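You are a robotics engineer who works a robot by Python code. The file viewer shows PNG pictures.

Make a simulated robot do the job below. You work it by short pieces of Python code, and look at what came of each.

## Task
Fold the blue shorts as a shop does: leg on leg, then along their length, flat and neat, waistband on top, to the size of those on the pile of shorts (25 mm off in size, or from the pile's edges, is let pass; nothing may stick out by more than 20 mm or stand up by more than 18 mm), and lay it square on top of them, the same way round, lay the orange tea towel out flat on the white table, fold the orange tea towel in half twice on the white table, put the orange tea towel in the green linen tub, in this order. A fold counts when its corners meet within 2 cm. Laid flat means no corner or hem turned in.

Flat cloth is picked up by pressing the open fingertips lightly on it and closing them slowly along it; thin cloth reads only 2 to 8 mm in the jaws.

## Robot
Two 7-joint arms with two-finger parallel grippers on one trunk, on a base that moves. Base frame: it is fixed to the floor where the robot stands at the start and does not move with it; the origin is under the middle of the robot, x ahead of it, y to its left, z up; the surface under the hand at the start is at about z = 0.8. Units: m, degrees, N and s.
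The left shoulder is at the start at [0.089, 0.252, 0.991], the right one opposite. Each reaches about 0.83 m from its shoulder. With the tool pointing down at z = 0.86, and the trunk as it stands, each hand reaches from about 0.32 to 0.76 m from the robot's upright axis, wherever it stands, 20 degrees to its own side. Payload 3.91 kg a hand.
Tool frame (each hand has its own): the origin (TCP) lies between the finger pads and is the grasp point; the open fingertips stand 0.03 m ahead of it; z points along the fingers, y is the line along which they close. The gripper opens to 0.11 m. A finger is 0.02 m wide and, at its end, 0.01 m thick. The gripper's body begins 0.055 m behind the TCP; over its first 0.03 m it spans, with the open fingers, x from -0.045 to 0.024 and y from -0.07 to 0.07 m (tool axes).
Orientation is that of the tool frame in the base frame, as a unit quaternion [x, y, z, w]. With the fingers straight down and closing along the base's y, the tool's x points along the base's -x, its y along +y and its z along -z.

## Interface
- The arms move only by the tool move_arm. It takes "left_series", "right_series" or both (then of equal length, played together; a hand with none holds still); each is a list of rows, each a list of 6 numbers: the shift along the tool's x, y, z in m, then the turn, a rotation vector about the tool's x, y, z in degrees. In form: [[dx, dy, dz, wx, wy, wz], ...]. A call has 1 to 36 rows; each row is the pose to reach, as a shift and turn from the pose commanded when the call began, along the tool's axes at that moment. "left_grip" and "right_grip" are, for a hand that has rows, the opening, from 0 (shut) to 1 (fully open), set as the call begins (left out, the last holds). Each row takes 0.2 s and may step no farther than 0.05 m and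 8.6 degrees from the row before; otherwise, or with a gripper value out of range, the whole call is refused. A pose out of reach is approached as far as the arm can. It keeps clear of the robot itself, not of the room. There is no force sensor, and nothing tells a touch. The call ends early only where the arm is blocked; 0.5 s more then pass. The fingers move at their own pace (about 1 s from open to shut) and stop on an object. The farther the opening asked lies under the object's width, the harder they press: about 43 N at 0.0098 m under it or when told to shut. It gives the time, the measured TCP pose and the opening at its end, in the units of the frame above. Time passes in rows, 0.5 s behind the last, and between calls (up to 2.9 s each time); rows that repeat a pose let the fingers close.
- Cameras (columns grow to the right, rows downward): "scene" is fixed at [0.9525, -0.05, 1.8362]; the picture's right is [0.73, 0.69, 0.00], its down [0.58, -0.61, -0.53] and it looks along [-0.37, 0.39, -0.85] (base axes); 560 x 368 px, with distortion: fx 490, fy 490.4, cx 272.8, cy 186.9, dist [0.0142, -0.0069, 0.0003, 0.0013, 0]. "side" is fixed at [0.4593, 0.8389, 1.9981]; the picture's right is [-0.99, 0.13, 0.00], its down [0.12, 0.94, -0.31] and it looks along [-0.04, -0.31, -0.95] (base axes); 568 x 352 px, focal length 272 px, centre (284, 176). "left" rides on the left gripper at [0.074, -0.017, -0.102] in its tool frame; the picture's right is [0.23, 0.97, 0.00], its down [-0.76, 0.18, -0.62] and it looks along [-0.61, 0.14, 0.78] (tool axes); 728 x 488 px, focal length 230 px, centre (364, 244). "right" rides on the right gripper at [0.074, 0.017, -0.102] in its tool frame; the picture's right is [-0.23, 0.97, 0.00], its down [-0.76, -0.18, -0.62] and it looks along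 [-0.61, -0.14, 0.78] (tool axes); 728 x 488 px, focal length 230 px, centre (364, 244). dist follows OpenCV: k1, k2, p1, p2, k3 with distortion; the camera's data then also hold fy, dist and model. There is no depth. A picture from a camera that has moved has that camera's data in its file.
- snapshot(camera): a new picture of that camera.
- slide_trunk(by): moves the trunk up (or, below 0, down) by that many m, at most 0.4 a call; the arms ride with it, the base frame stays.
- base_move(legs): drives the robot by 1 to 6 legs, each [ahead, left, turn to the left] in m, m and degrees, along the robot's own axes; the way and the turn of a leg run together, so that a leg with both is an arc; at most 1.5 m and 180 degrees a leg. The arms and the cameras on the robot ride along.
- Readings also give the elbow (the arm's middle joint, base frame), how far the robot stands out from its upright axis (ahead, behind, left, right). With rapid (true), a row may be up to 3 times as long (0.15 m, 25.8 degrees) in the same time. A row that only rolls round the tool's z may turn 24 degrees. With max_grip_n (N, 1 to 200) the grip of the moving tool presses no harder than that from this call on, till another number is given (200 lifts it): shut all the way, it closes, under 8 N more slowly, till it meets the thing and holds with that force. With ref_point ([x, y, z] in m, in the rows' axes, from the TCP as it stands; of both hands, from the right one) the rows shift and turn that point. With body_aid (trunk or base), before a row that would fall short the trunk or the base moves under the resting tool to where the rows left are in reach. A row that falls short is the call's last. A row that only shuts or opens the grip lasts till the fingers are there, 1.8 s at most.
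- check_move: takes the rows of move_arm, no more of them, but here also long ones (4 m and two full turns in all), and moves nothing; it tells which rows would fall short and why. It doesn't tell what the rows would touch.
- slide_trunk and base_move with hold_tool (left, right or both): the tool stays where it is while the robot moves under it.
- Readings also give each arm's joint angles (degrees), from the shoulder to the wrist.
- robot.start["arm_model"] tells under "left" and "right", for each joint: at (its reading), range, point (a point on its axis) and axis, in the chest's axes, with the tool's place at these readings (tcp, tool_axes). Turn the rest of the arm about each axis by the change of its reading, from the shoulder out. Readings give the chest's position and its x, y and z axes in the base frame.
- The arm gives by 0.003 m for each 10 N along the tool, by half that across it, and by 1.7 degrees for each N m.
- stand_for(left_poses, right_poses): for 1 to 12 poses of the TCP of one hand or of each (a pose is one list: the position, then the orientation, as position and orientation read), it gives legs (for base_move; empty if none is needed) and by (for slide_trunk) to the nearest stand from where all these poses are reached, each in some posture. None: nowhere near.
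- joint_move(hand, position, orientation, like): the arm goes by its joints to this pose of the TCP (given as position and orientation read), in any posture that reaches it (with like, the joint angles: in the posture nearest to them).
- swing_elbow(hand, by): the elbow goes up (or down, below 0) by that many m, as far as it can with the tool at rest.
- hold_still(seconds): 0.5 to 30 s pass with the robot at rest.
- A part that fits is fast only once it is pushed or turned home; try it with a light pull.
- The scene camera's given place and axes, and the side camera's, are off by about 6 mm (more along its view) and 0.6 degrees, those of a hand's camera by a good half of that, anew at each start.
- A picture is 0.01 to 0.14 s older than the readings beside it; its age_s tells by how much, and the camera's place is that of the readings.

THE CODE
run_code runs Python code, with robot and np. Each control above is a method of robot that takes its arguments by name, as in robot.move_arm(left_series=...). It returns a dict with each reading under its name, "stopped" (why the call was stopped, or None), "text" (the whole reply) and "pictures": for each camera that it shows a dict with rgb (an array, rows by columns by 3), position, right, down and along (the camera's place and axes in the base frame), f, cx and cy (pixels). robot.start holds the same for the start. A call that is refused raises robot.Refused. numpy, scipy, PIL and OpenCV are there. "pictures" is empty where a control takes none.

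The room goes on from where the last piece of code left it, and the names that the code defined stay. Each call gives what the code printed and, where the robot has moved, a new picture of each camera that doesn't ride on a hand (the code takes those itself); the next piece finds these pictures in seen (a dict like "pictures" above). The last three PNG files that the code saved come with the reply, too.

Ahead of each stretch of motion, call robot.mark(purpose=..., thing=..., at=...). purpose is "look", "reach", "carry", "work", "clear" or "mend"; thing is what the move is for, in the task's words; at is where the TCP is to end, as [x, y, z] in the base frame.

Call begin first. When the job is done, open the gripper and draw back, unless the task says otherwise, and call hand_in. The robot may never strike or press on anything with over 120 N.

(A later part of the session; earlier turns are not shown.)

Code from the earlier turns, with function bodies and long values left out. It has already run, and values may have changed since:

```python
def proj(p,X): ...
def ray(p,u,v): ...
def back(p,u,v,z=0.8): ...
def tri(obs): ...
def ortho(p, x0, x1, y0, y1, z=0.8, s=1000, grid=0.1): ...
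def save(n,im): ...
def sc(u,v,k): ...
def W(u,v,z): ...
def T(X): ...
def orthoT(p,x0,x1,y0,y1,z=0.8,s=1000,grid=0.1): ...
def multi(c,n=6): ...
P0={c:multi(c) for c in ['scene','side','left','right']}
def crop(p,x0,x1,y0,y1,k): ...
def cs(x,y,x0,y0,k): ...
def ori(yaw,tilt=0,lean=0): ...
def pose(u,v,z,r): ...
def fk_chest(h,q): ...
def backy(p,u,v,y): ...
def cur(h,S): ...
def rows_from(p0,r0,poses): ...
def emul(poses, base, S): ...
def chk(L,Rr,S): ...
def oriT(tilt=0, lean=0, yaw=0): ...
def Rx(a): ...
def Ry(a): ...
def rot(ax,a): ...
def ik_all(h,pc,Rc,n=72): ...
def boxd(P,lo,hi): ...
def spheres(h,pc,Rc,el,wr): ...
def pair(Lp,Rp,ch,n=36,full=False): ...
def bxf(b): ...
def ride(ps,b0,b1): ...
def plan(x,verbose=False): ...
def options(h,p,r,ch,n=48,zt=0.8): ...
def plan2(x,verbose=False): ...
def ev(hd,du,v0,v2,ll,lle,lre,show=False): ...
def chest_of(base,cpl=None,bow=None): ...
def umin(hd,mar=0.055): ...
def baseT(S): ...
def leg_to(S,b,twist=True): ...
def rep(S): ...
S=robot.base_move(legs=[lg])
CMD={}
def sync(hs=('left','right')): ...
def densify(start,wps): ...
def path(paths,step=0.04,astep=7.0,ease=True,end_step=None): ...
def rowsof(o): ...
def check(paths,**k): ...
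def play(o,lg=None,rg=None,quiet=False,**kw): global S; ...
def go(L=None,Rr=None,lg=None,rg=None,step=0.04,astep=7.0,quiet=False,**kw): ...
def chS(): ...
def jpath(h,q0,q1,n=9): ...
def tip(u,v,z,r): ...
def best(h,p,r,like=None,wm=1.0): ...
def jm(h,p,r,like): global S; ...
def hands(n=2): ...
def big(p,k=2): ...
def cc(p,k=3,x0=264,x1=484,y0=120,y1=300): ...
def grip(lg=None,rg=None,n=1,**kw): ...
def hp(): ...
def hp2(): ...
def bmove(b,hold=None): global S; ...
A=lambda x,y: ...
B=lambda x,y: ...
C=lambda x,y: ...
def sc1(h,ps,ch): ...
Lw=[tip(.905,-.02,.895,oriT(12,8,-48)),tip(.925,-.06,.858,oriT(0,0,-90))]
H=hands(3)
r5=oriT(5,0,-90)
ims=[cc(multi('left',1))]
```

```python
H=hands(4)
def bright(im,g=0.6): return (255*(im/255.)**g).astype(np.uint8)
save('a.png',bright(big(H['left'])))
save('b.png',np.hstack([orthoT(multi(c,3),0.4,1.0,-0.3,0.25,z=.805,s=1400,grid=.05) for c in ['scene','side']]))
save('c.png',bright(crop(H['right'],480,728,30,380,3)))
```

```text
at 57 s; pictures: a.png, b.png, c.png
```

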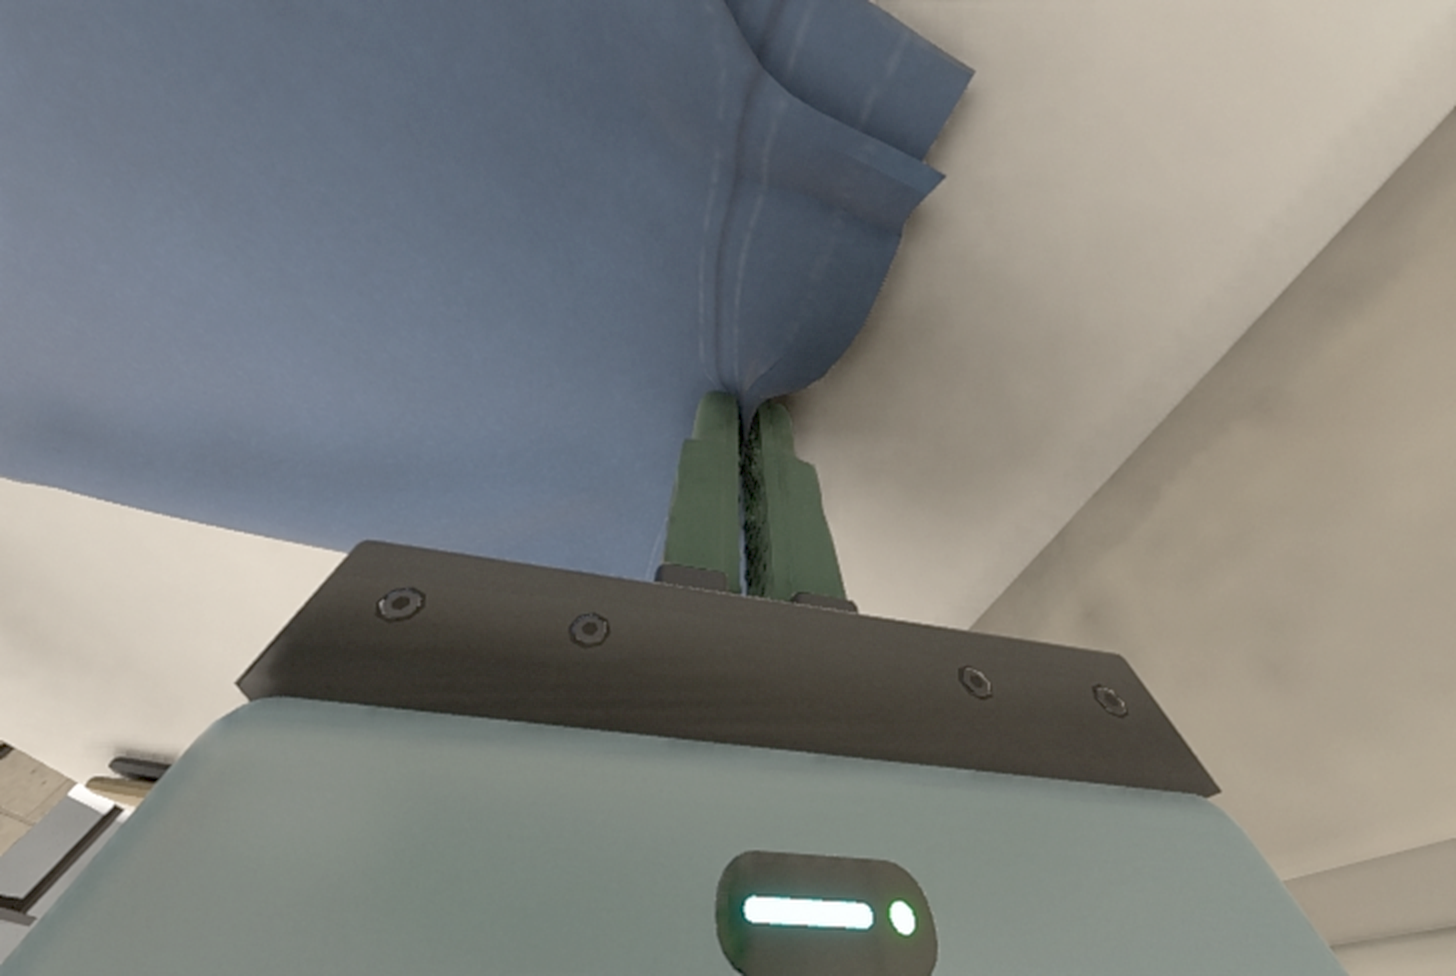

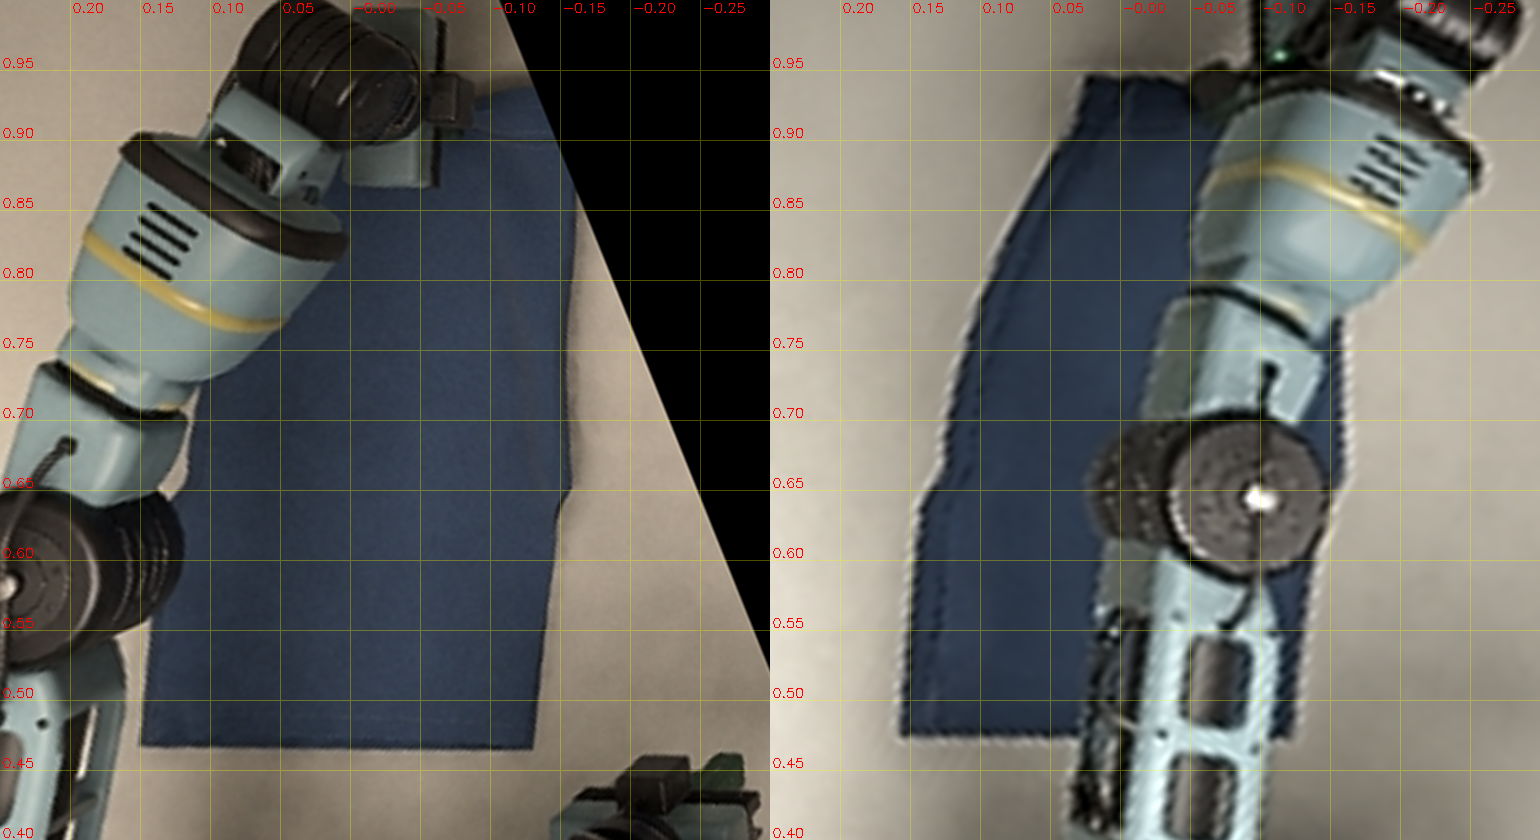

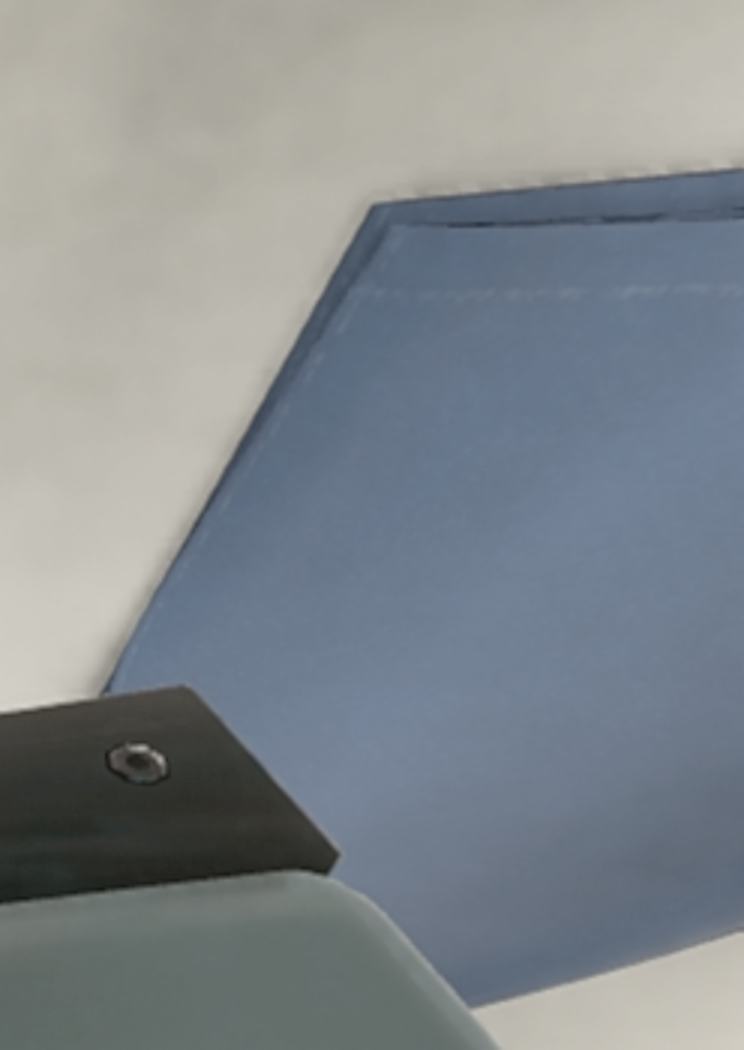

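```python
robot.mark(purpose='work',thing='blue shorts: fold along their length',at=list(W(.45,-.06,.84)))
go([tip(.924,-.06,.83,oriT(3,0,-90)),tip(.914,-.06,.875,oriT(0,0,-90))],step=.025)
H=hands(2)
save('a.png',bright(big(H['left'])))
save('b.png',bright(crop(multi('scene',2),250,420,230,368,6),.7))
```

```text
t 58.1 stopped None base [  0.161  -0.086 -24.6  ]
left [ 0.9135 -0.0596  0.9054] z-ax [-0.01 -0.   -1.  ] y-ax [ 1.    0.   -0.01] w 0.0050 q [126.1, 31.7, -89.9, 49.9, 91.2, -93.8, -47.4] el [0.67 0.13 1.08]
right [ 0.5025 -0.2748  0.9398] z-ax [ 0.03 -0.26 -0.97] y-ax [-0.09  0.96 -0.26] w 0.0000 q [144.5, 12.0, -98.4, 115.0, -77.0, 92.2, -110.0] el [ 0.39 -0.51  1.18]
left joints allow a turn about the tool's z of: [120.0, -220.0] chest 1.068
err mm {'left': array([-0.5,  0.4,  0.4])} 5 rows
at 58 s; pictures: scene, side, a.png, b.png
```

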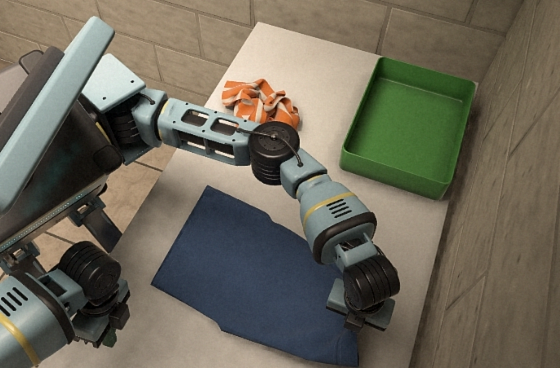

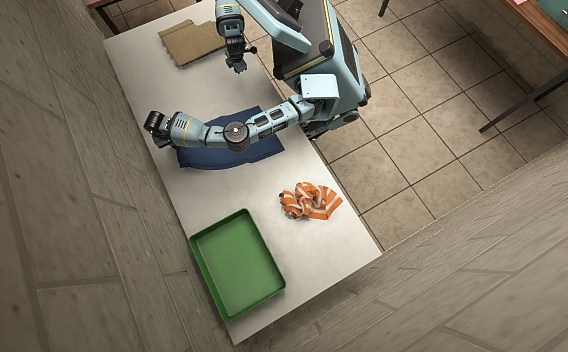

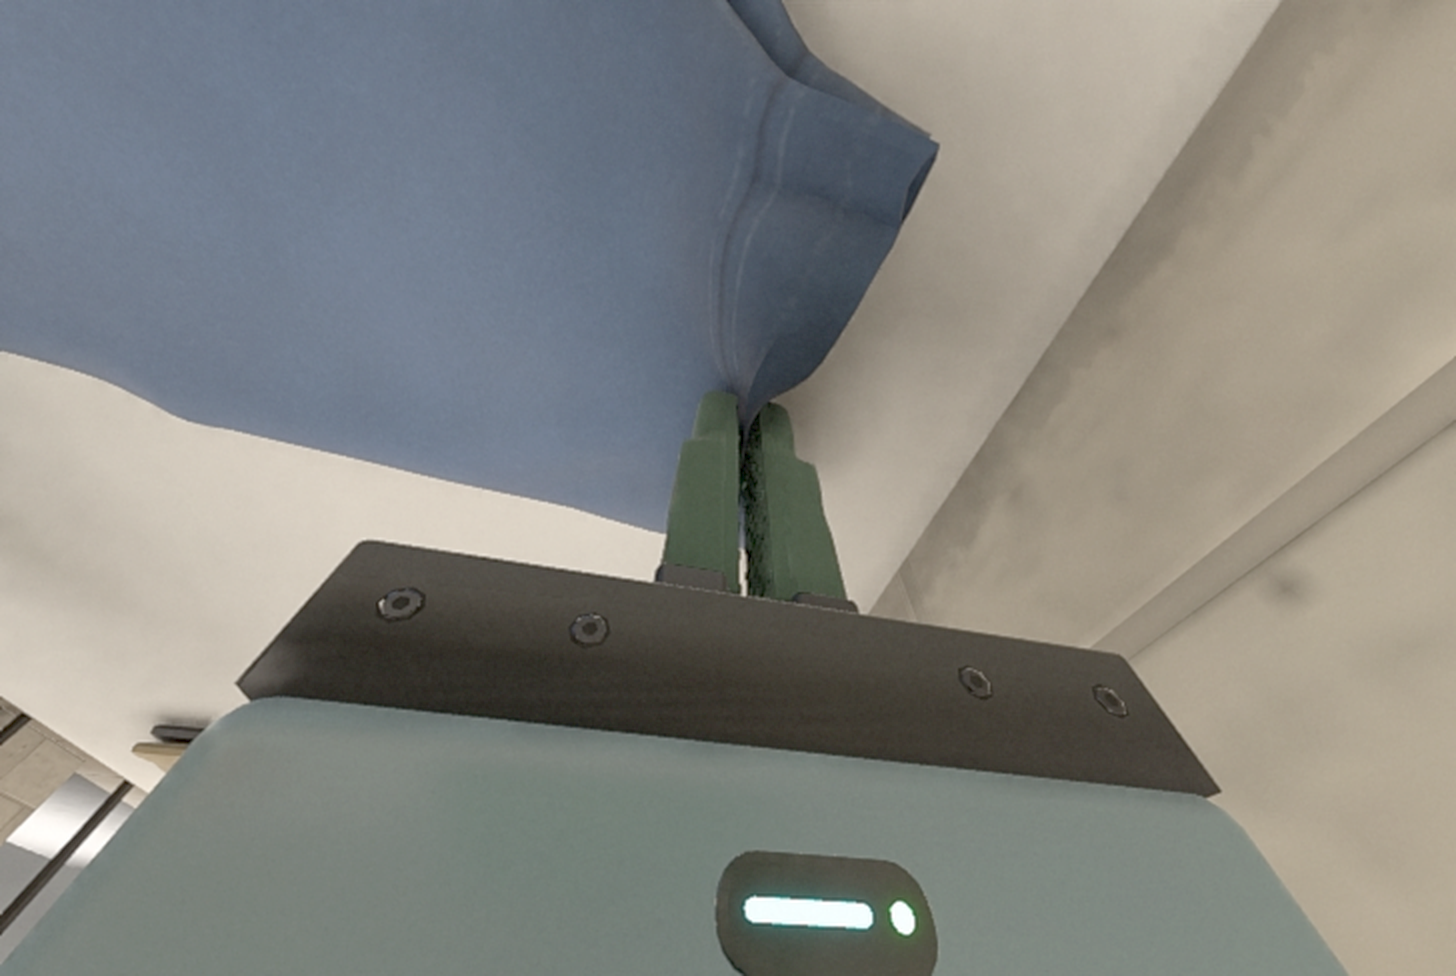

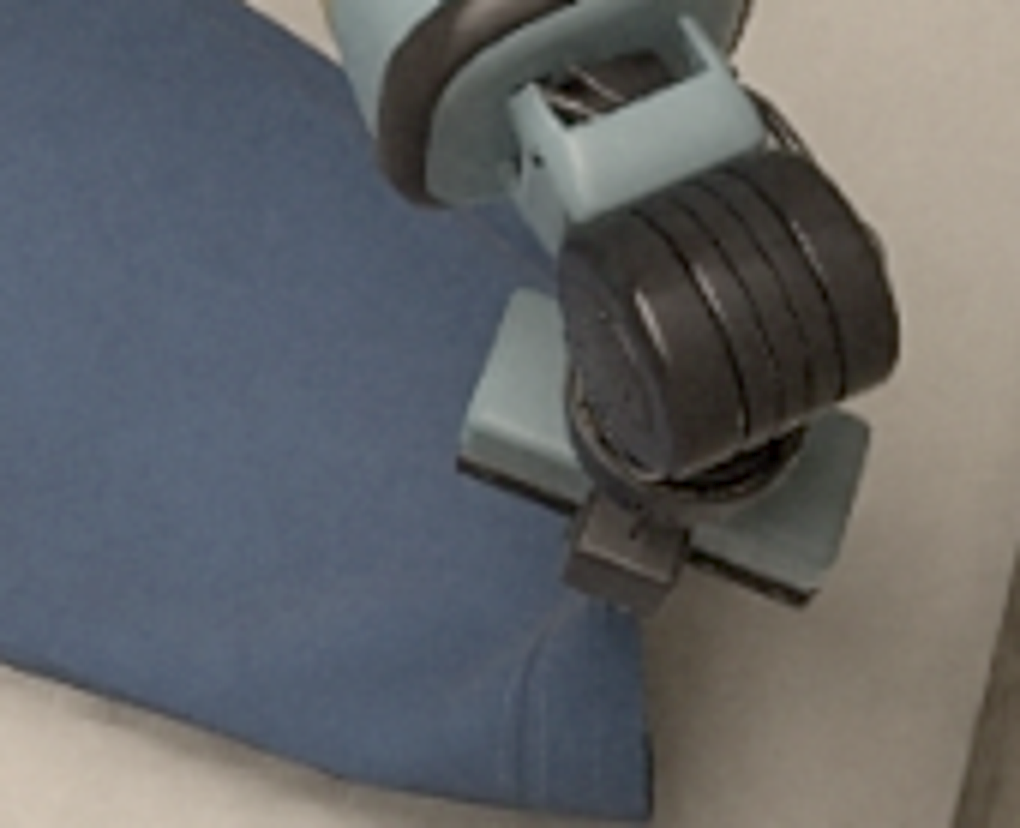

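```python
sd=multi('side',6)
save('a.png',bright(crop(sd,140,230,110,185,12),.6))
for z in [.805,.83,.85,.87]:
    X=back(H['left'],932/2,135/2,z); X2=back(H['left'],938/2,143/2,z); print(z,T(X).round(3),((proj(sd,X)-[140,110]+.5)*12).round(),T(X2).round(3))
print(((proj(sd,W(.952,.04,.807))-[140,110]+.5)*12).round(),proj(H['left'],W(.952,.04,.807))*2)
save('b.png',bright(crop(H['left'],340,500,0,220,5)))
```

```text
0.805 [0.966 0.026 0.805] [475. 772.] [0.969 0.025 0.805]
0.83 [0.957 0.025 0.83 ] [470. 738.] [0.96  0.023 0.83 ]
0.85 [0.951 0.023 0.85 ] [466. 709.] [0.953 0.022 0.85 ]
0.87 [0.944 0.022 0.87 ] [462. 680.] [0.946 0.021 0.87 ]
[520. 784.] [916.27494643  70.5085899 ]
at 58 s; pictures: a.png, b.png
```

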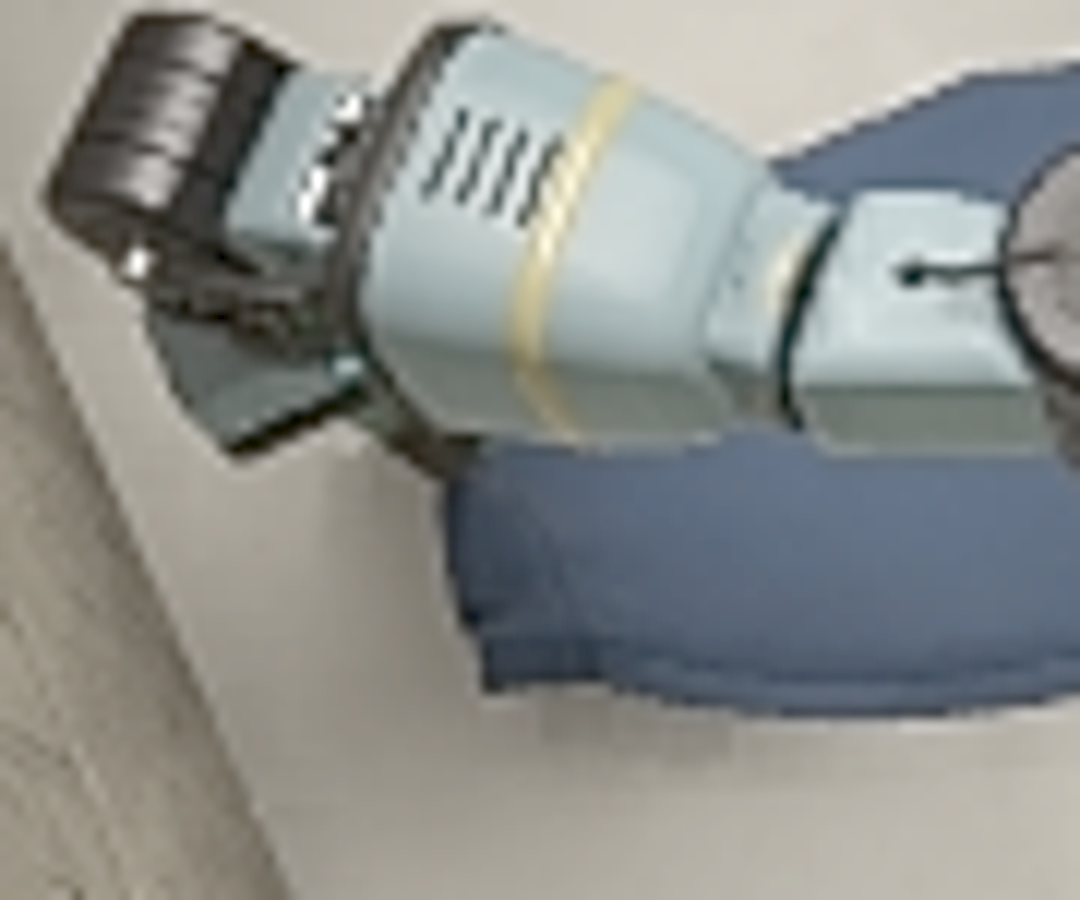

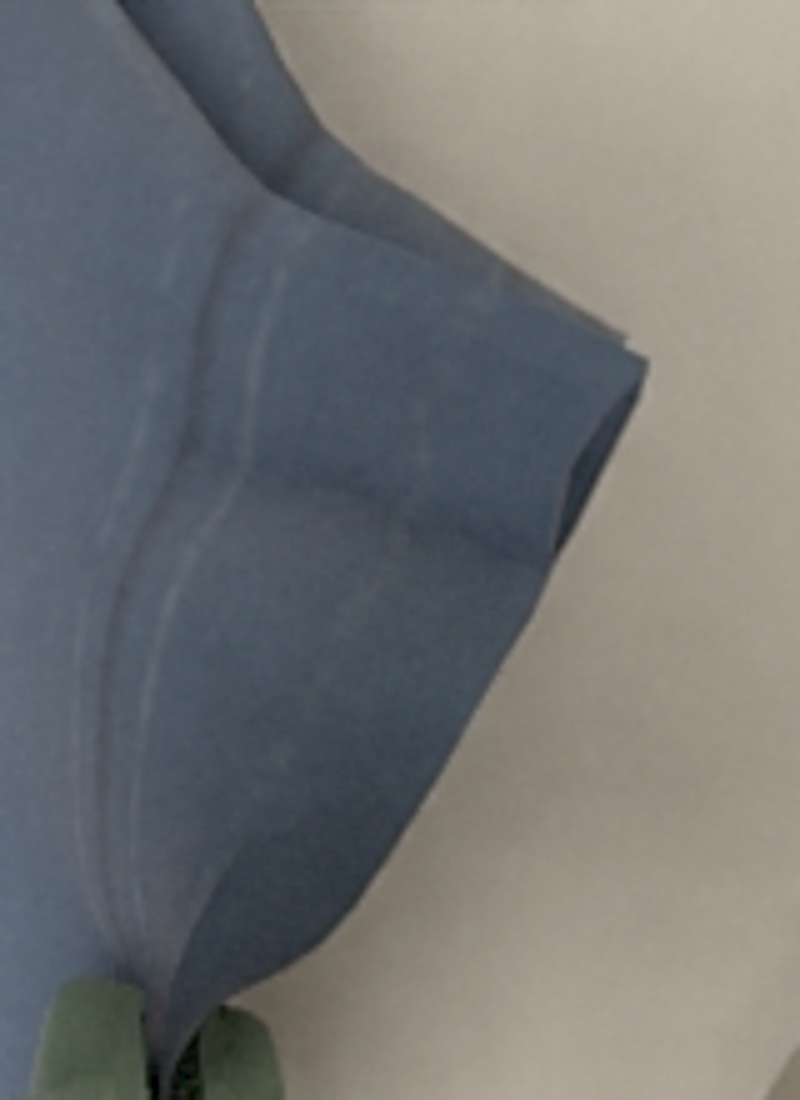

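```python
go([tip(.885,-.06,.92,oriT(0,0,-90)),tip(.84,-.06,.962,oriT(-5,0,-90))],step=.035,quiet=True)
b=baseT(S); bmove((b[0]-.325,b[1],b[2]))
H=hands(2)
save('a.png',bright(np.hstack([H['left']['rgb'],H['right']['rgb']]),.8))
save('b.png',np.hstack([orthoT(multi(c,3),0.35,0.85,-0.3,0.25,z=.805,s=1400,grid=.05) for c in ['scene','side']]))
```

```text
t 62.2 stopped None base [ -0.166  -0.084 -24.5  ]
left [ 0.5133 -0.0606  0.9923] z-ax [ 0.09 -0.   -1.  ] y-ax [1.   0.   0.09] w 0.0050 q [133.6, 42.9, -86.9, 79.9, 91.9, -99.6, -28.6] el [0.33 0.19 1.11]
right [ 0.179  -0.2768  0.9396] z-ax [ 0.03 -0.26 -0.97] y-ax [-0.09  0.96 -0.26] w 0.0000 q [144.1, 12.0, -98.8, 115.0, -77.4, 91.9, -109.9] el [ 0.07 -0.51  1.18]
 chest 1.0716
at 64 s; pictures: scene, side, a.png, b.png
```

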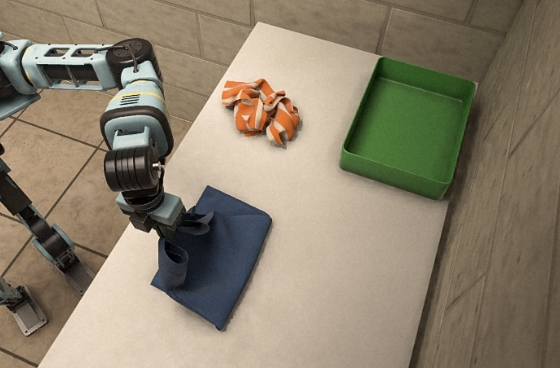

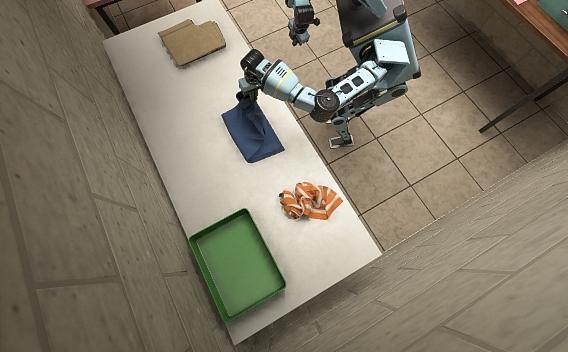

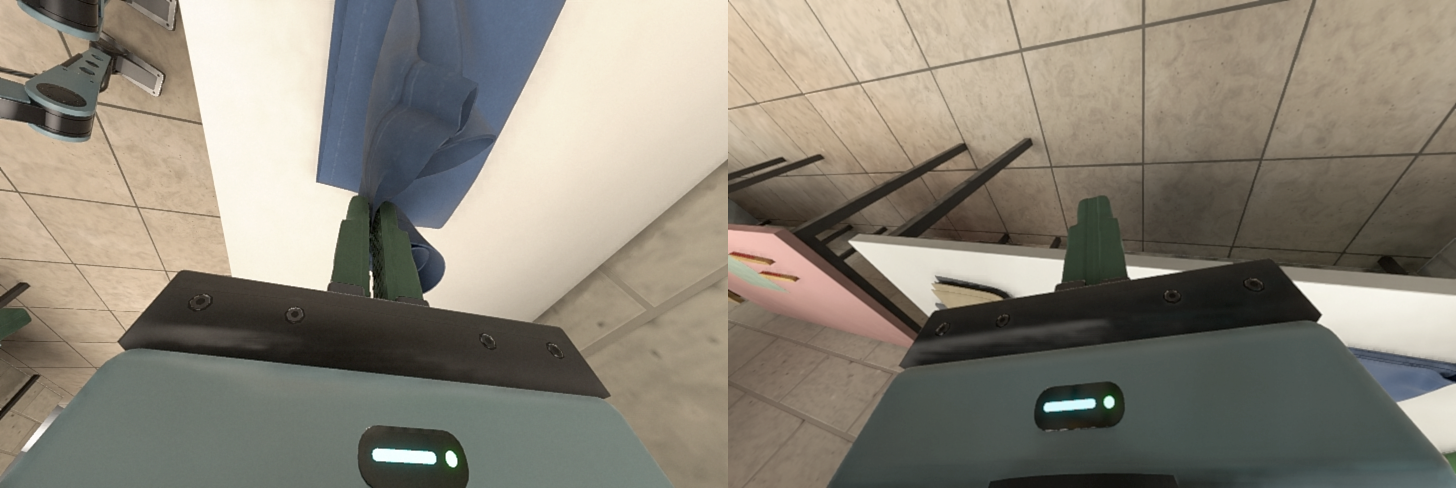

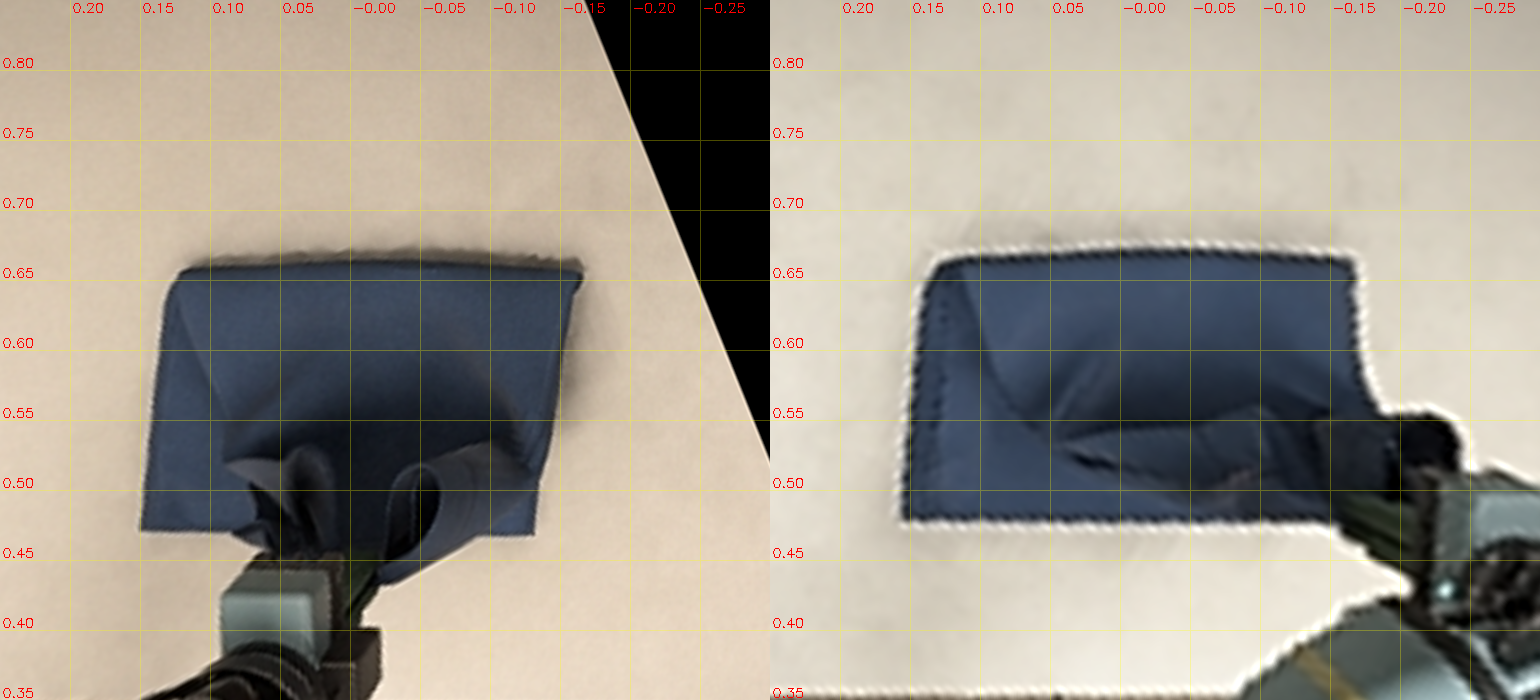

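```python
Lc=[tip(.472,-.06,.915,oriT(-20,0,-90)),tip(.447,-.06,.865,oriT(-35,0,-90)),tip(.438,-.06,.83,oriT(-45,0,-90))]
check({'left':Lc})
go(Lc,step=.035)
H=hands(2)
save('a.png',bright(big(H['left']),.8))
save('b.png',np.hstack([orthoT(multi(c,3),0.3,0.8,-0.3,0.25,z=.805,s=1400,grid=.05) for c in ['scene','side']]))
```

```text
7 every row is in reach
t 65.4 stopped None base [ -0.166  -0.084 -24.5  ]
left [ 0.4167 -0.0605  0.851 ] z-ax [ 0.71 -0.   -0.71] y-ax [ 0.71 -0.    0.71] w 0.0049 q [119.3, 52.2, -102.1, 129.0, 35.7, -91.3, 15.8] el [0.32 0.24 1.04]
right [ 0.1789 -0.2768  0.9394] z-ax [ 0.03 -0.26 -0.97] y-ax [-0.09  0.96 -0.26] w 0.0000 q [143.9, 11.9, -98.9, 115.0, -77.6, 91.8, -109.9] el [ 0.07 -0.51  1.18]
left joints allow a turn about the tool's z of: [210.0, -250.0] chest 1.0727
err mm {'left': array([-0.1, -0.5, -0.2])} 7 rows
at 66 s; pictures: scene, side, a.png, b.png
```

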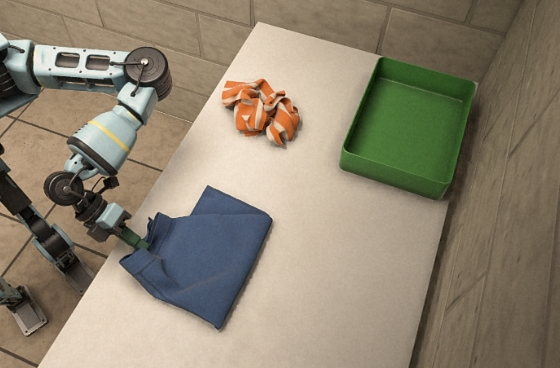

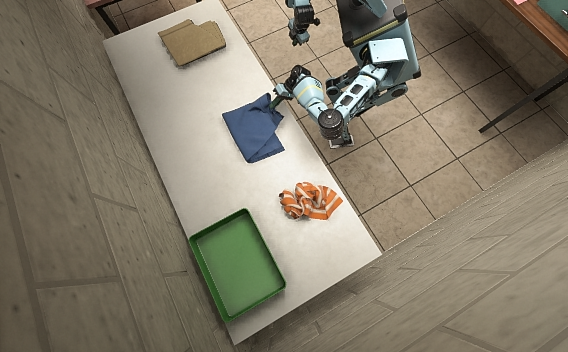

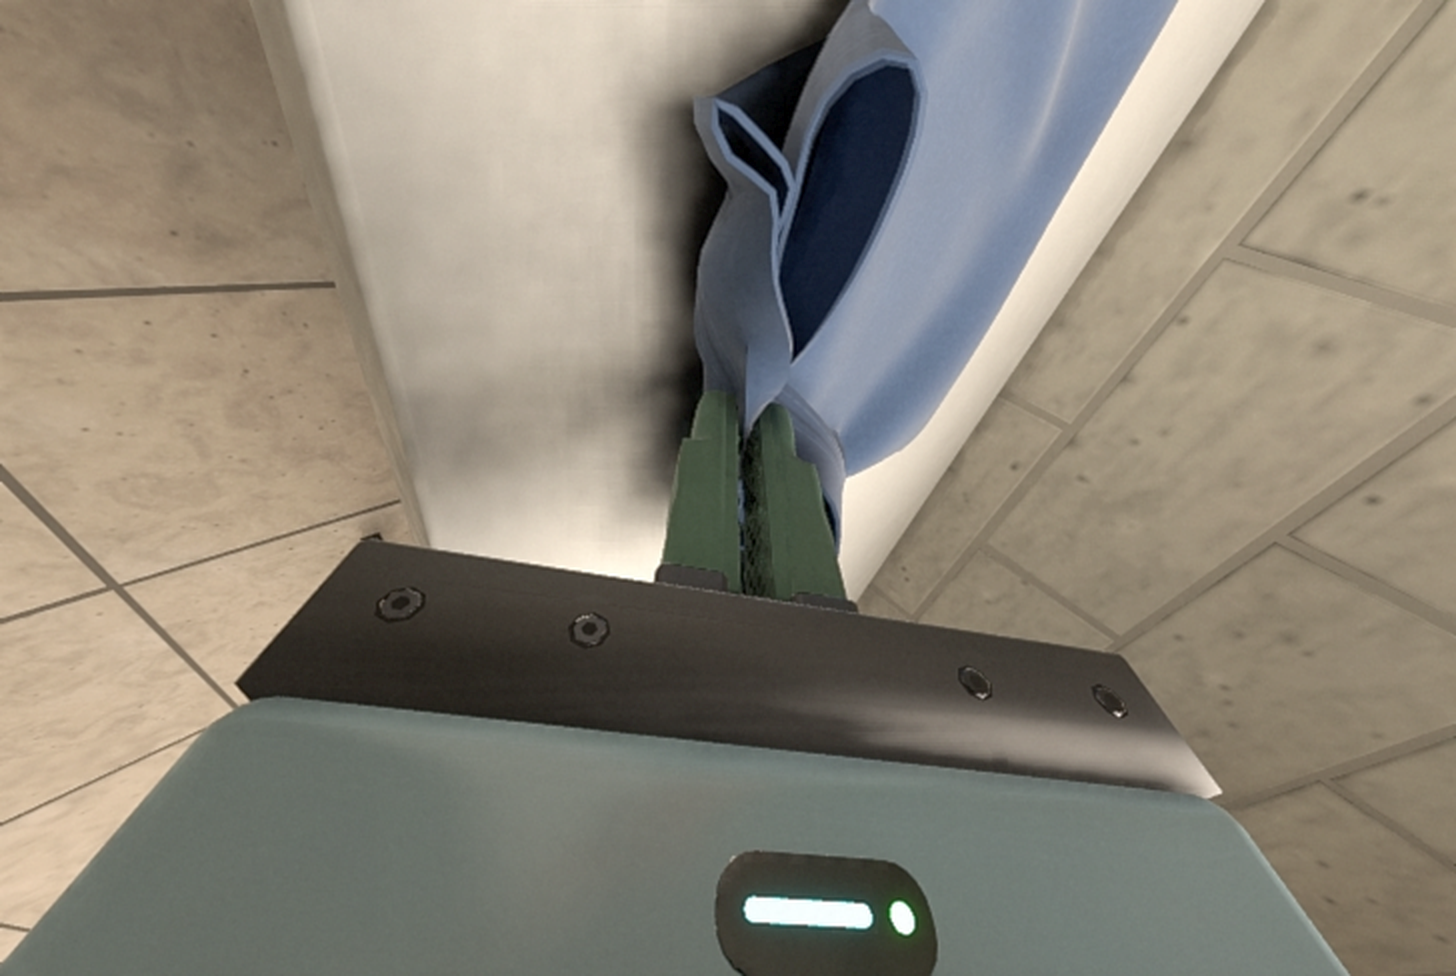

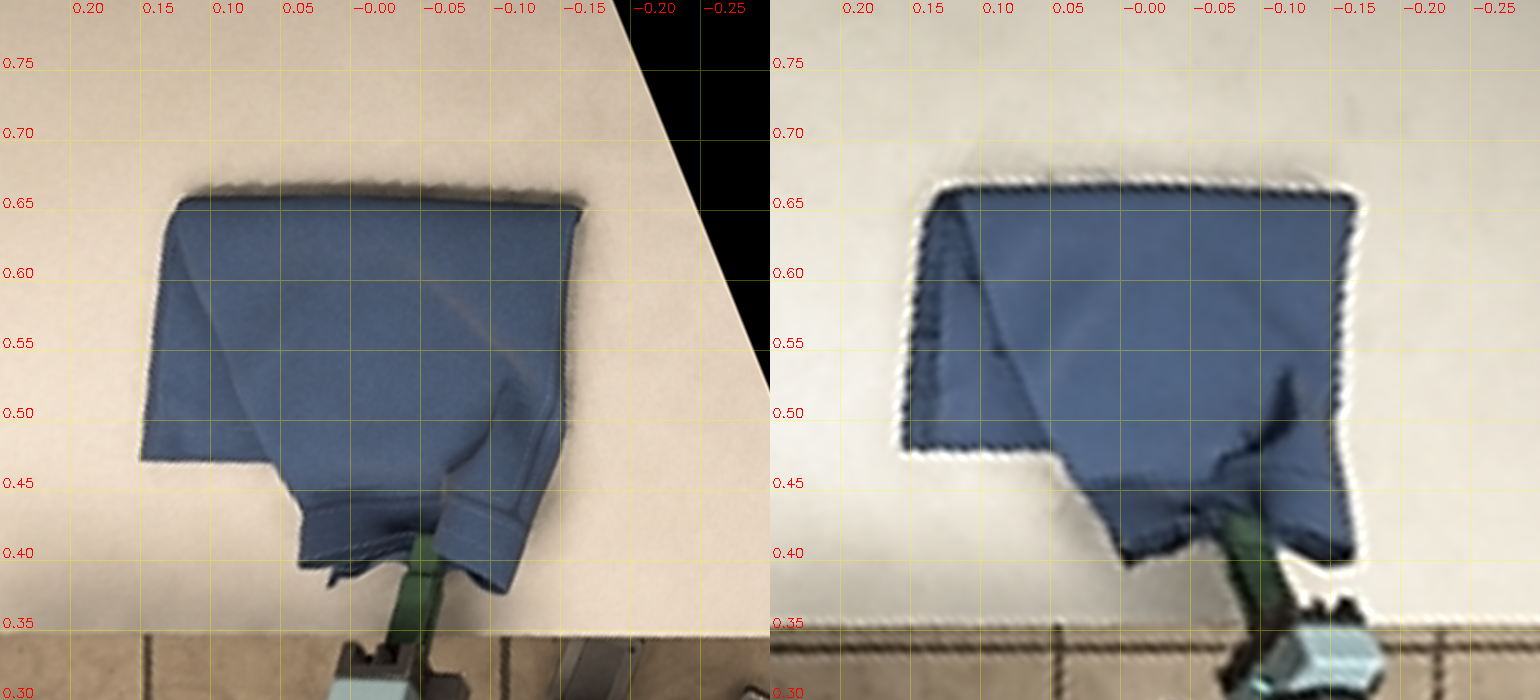

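```python
robot.mark(purpose='clear',thing='blue shorts',at=list(W(.38,-.06,.92)))
Ld=[tip(.405,-.06,.85,oriT(-42,0,-90)),tip(.385,-.05,.895,oriT(-25,0,-90))]
check({'left':Ld})
o=path({'left':Ld},step=.025); o={h:[CMD[h]]*2+v for h,v in o.items()}
play(o,lg=.35)
H=hands(2)
save('a.png',bright(big(H['left']),.8))
save('b.png',np.hstack([orthoT(multi(c,3),0.3,0.8,-0.3,0.25,z=.805,s=1400,grid=.05) for c in ['scene','side']]))
```

```text
5 every row is in reach
t 72.2 stopped None base [ -0.166  -0.084 -24.5  ]
left [ 0.372  -0.0501  0.922 ] z-ax [ 0.42  0.   -0.91] y-ax [0.91 0.   0.42] w 0.0389 q [128.6, 55.3, -90.6, 129.9, 71.0, -95.0, 7.8] el [0.31 0.26 1.08]
right [ 0.1789 -0.2767  0.9393] z-ax [ 0.03 -0.26 -0.97] y-ax [-0.09  0.96 -0.26] w 0.0000 q [143.9, 12.0, -98.9, 115.0, -77.5, 91.8, -109.9] el [ 0.07 -0.51  1.18]
left joints allow a turn about the tool's z of: [180.0, -170.0] chest 1.0724
err mm {'left': array([-0.3, -0.1, -0.2])} 7 rows
at 72 s; pictures: scene, side, a.png, b.png
```

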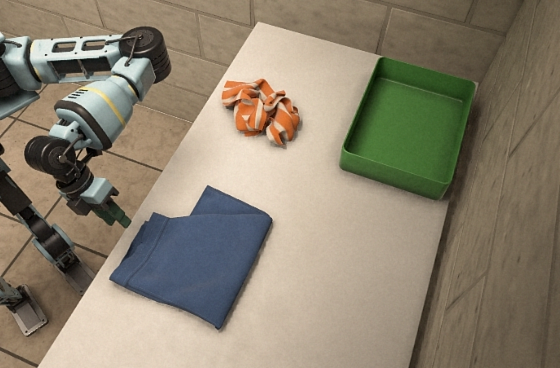

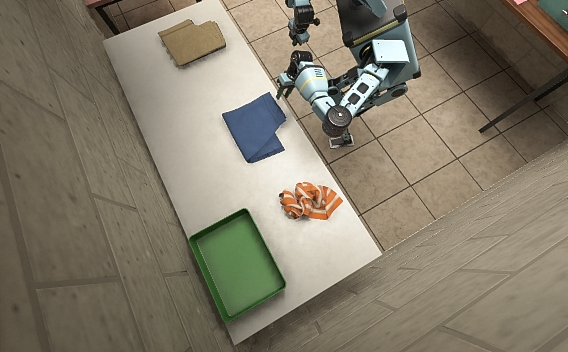

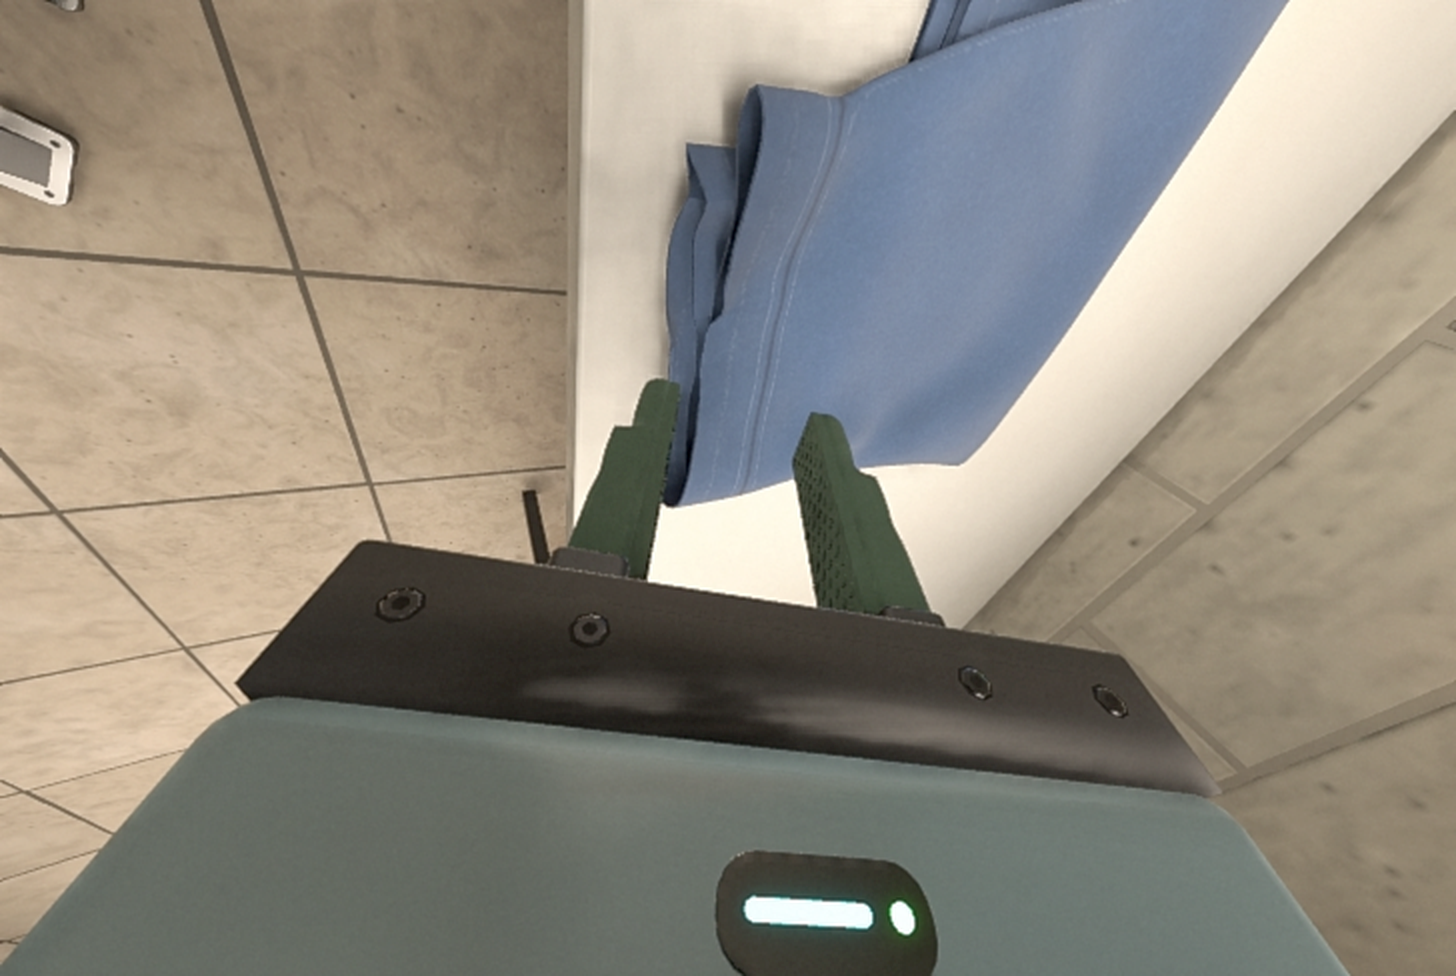

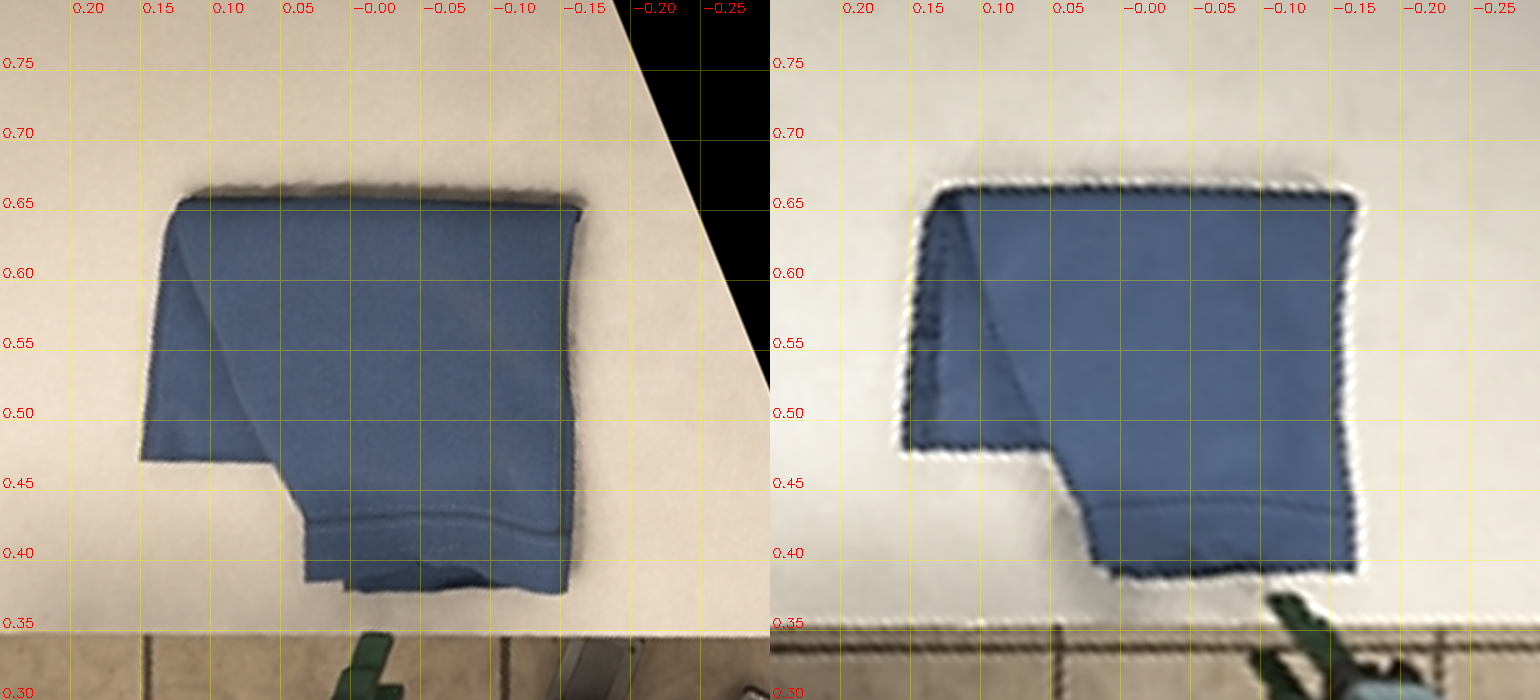

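```python
sc_=multi('scene',6); sd=multi('side',6); H=hands(4); H5=H
save('a.png',bright(crop(sc_,100,290,175,340,7),.7))
save('b.png',bright(crop(H['left'],310,490,10,270,5),.9))
save('c.png',bright(crop(H['right'],560,728,290,420,7),.8))
```

```text
at 72 s; pictures: a.png, b.png, c.png
```

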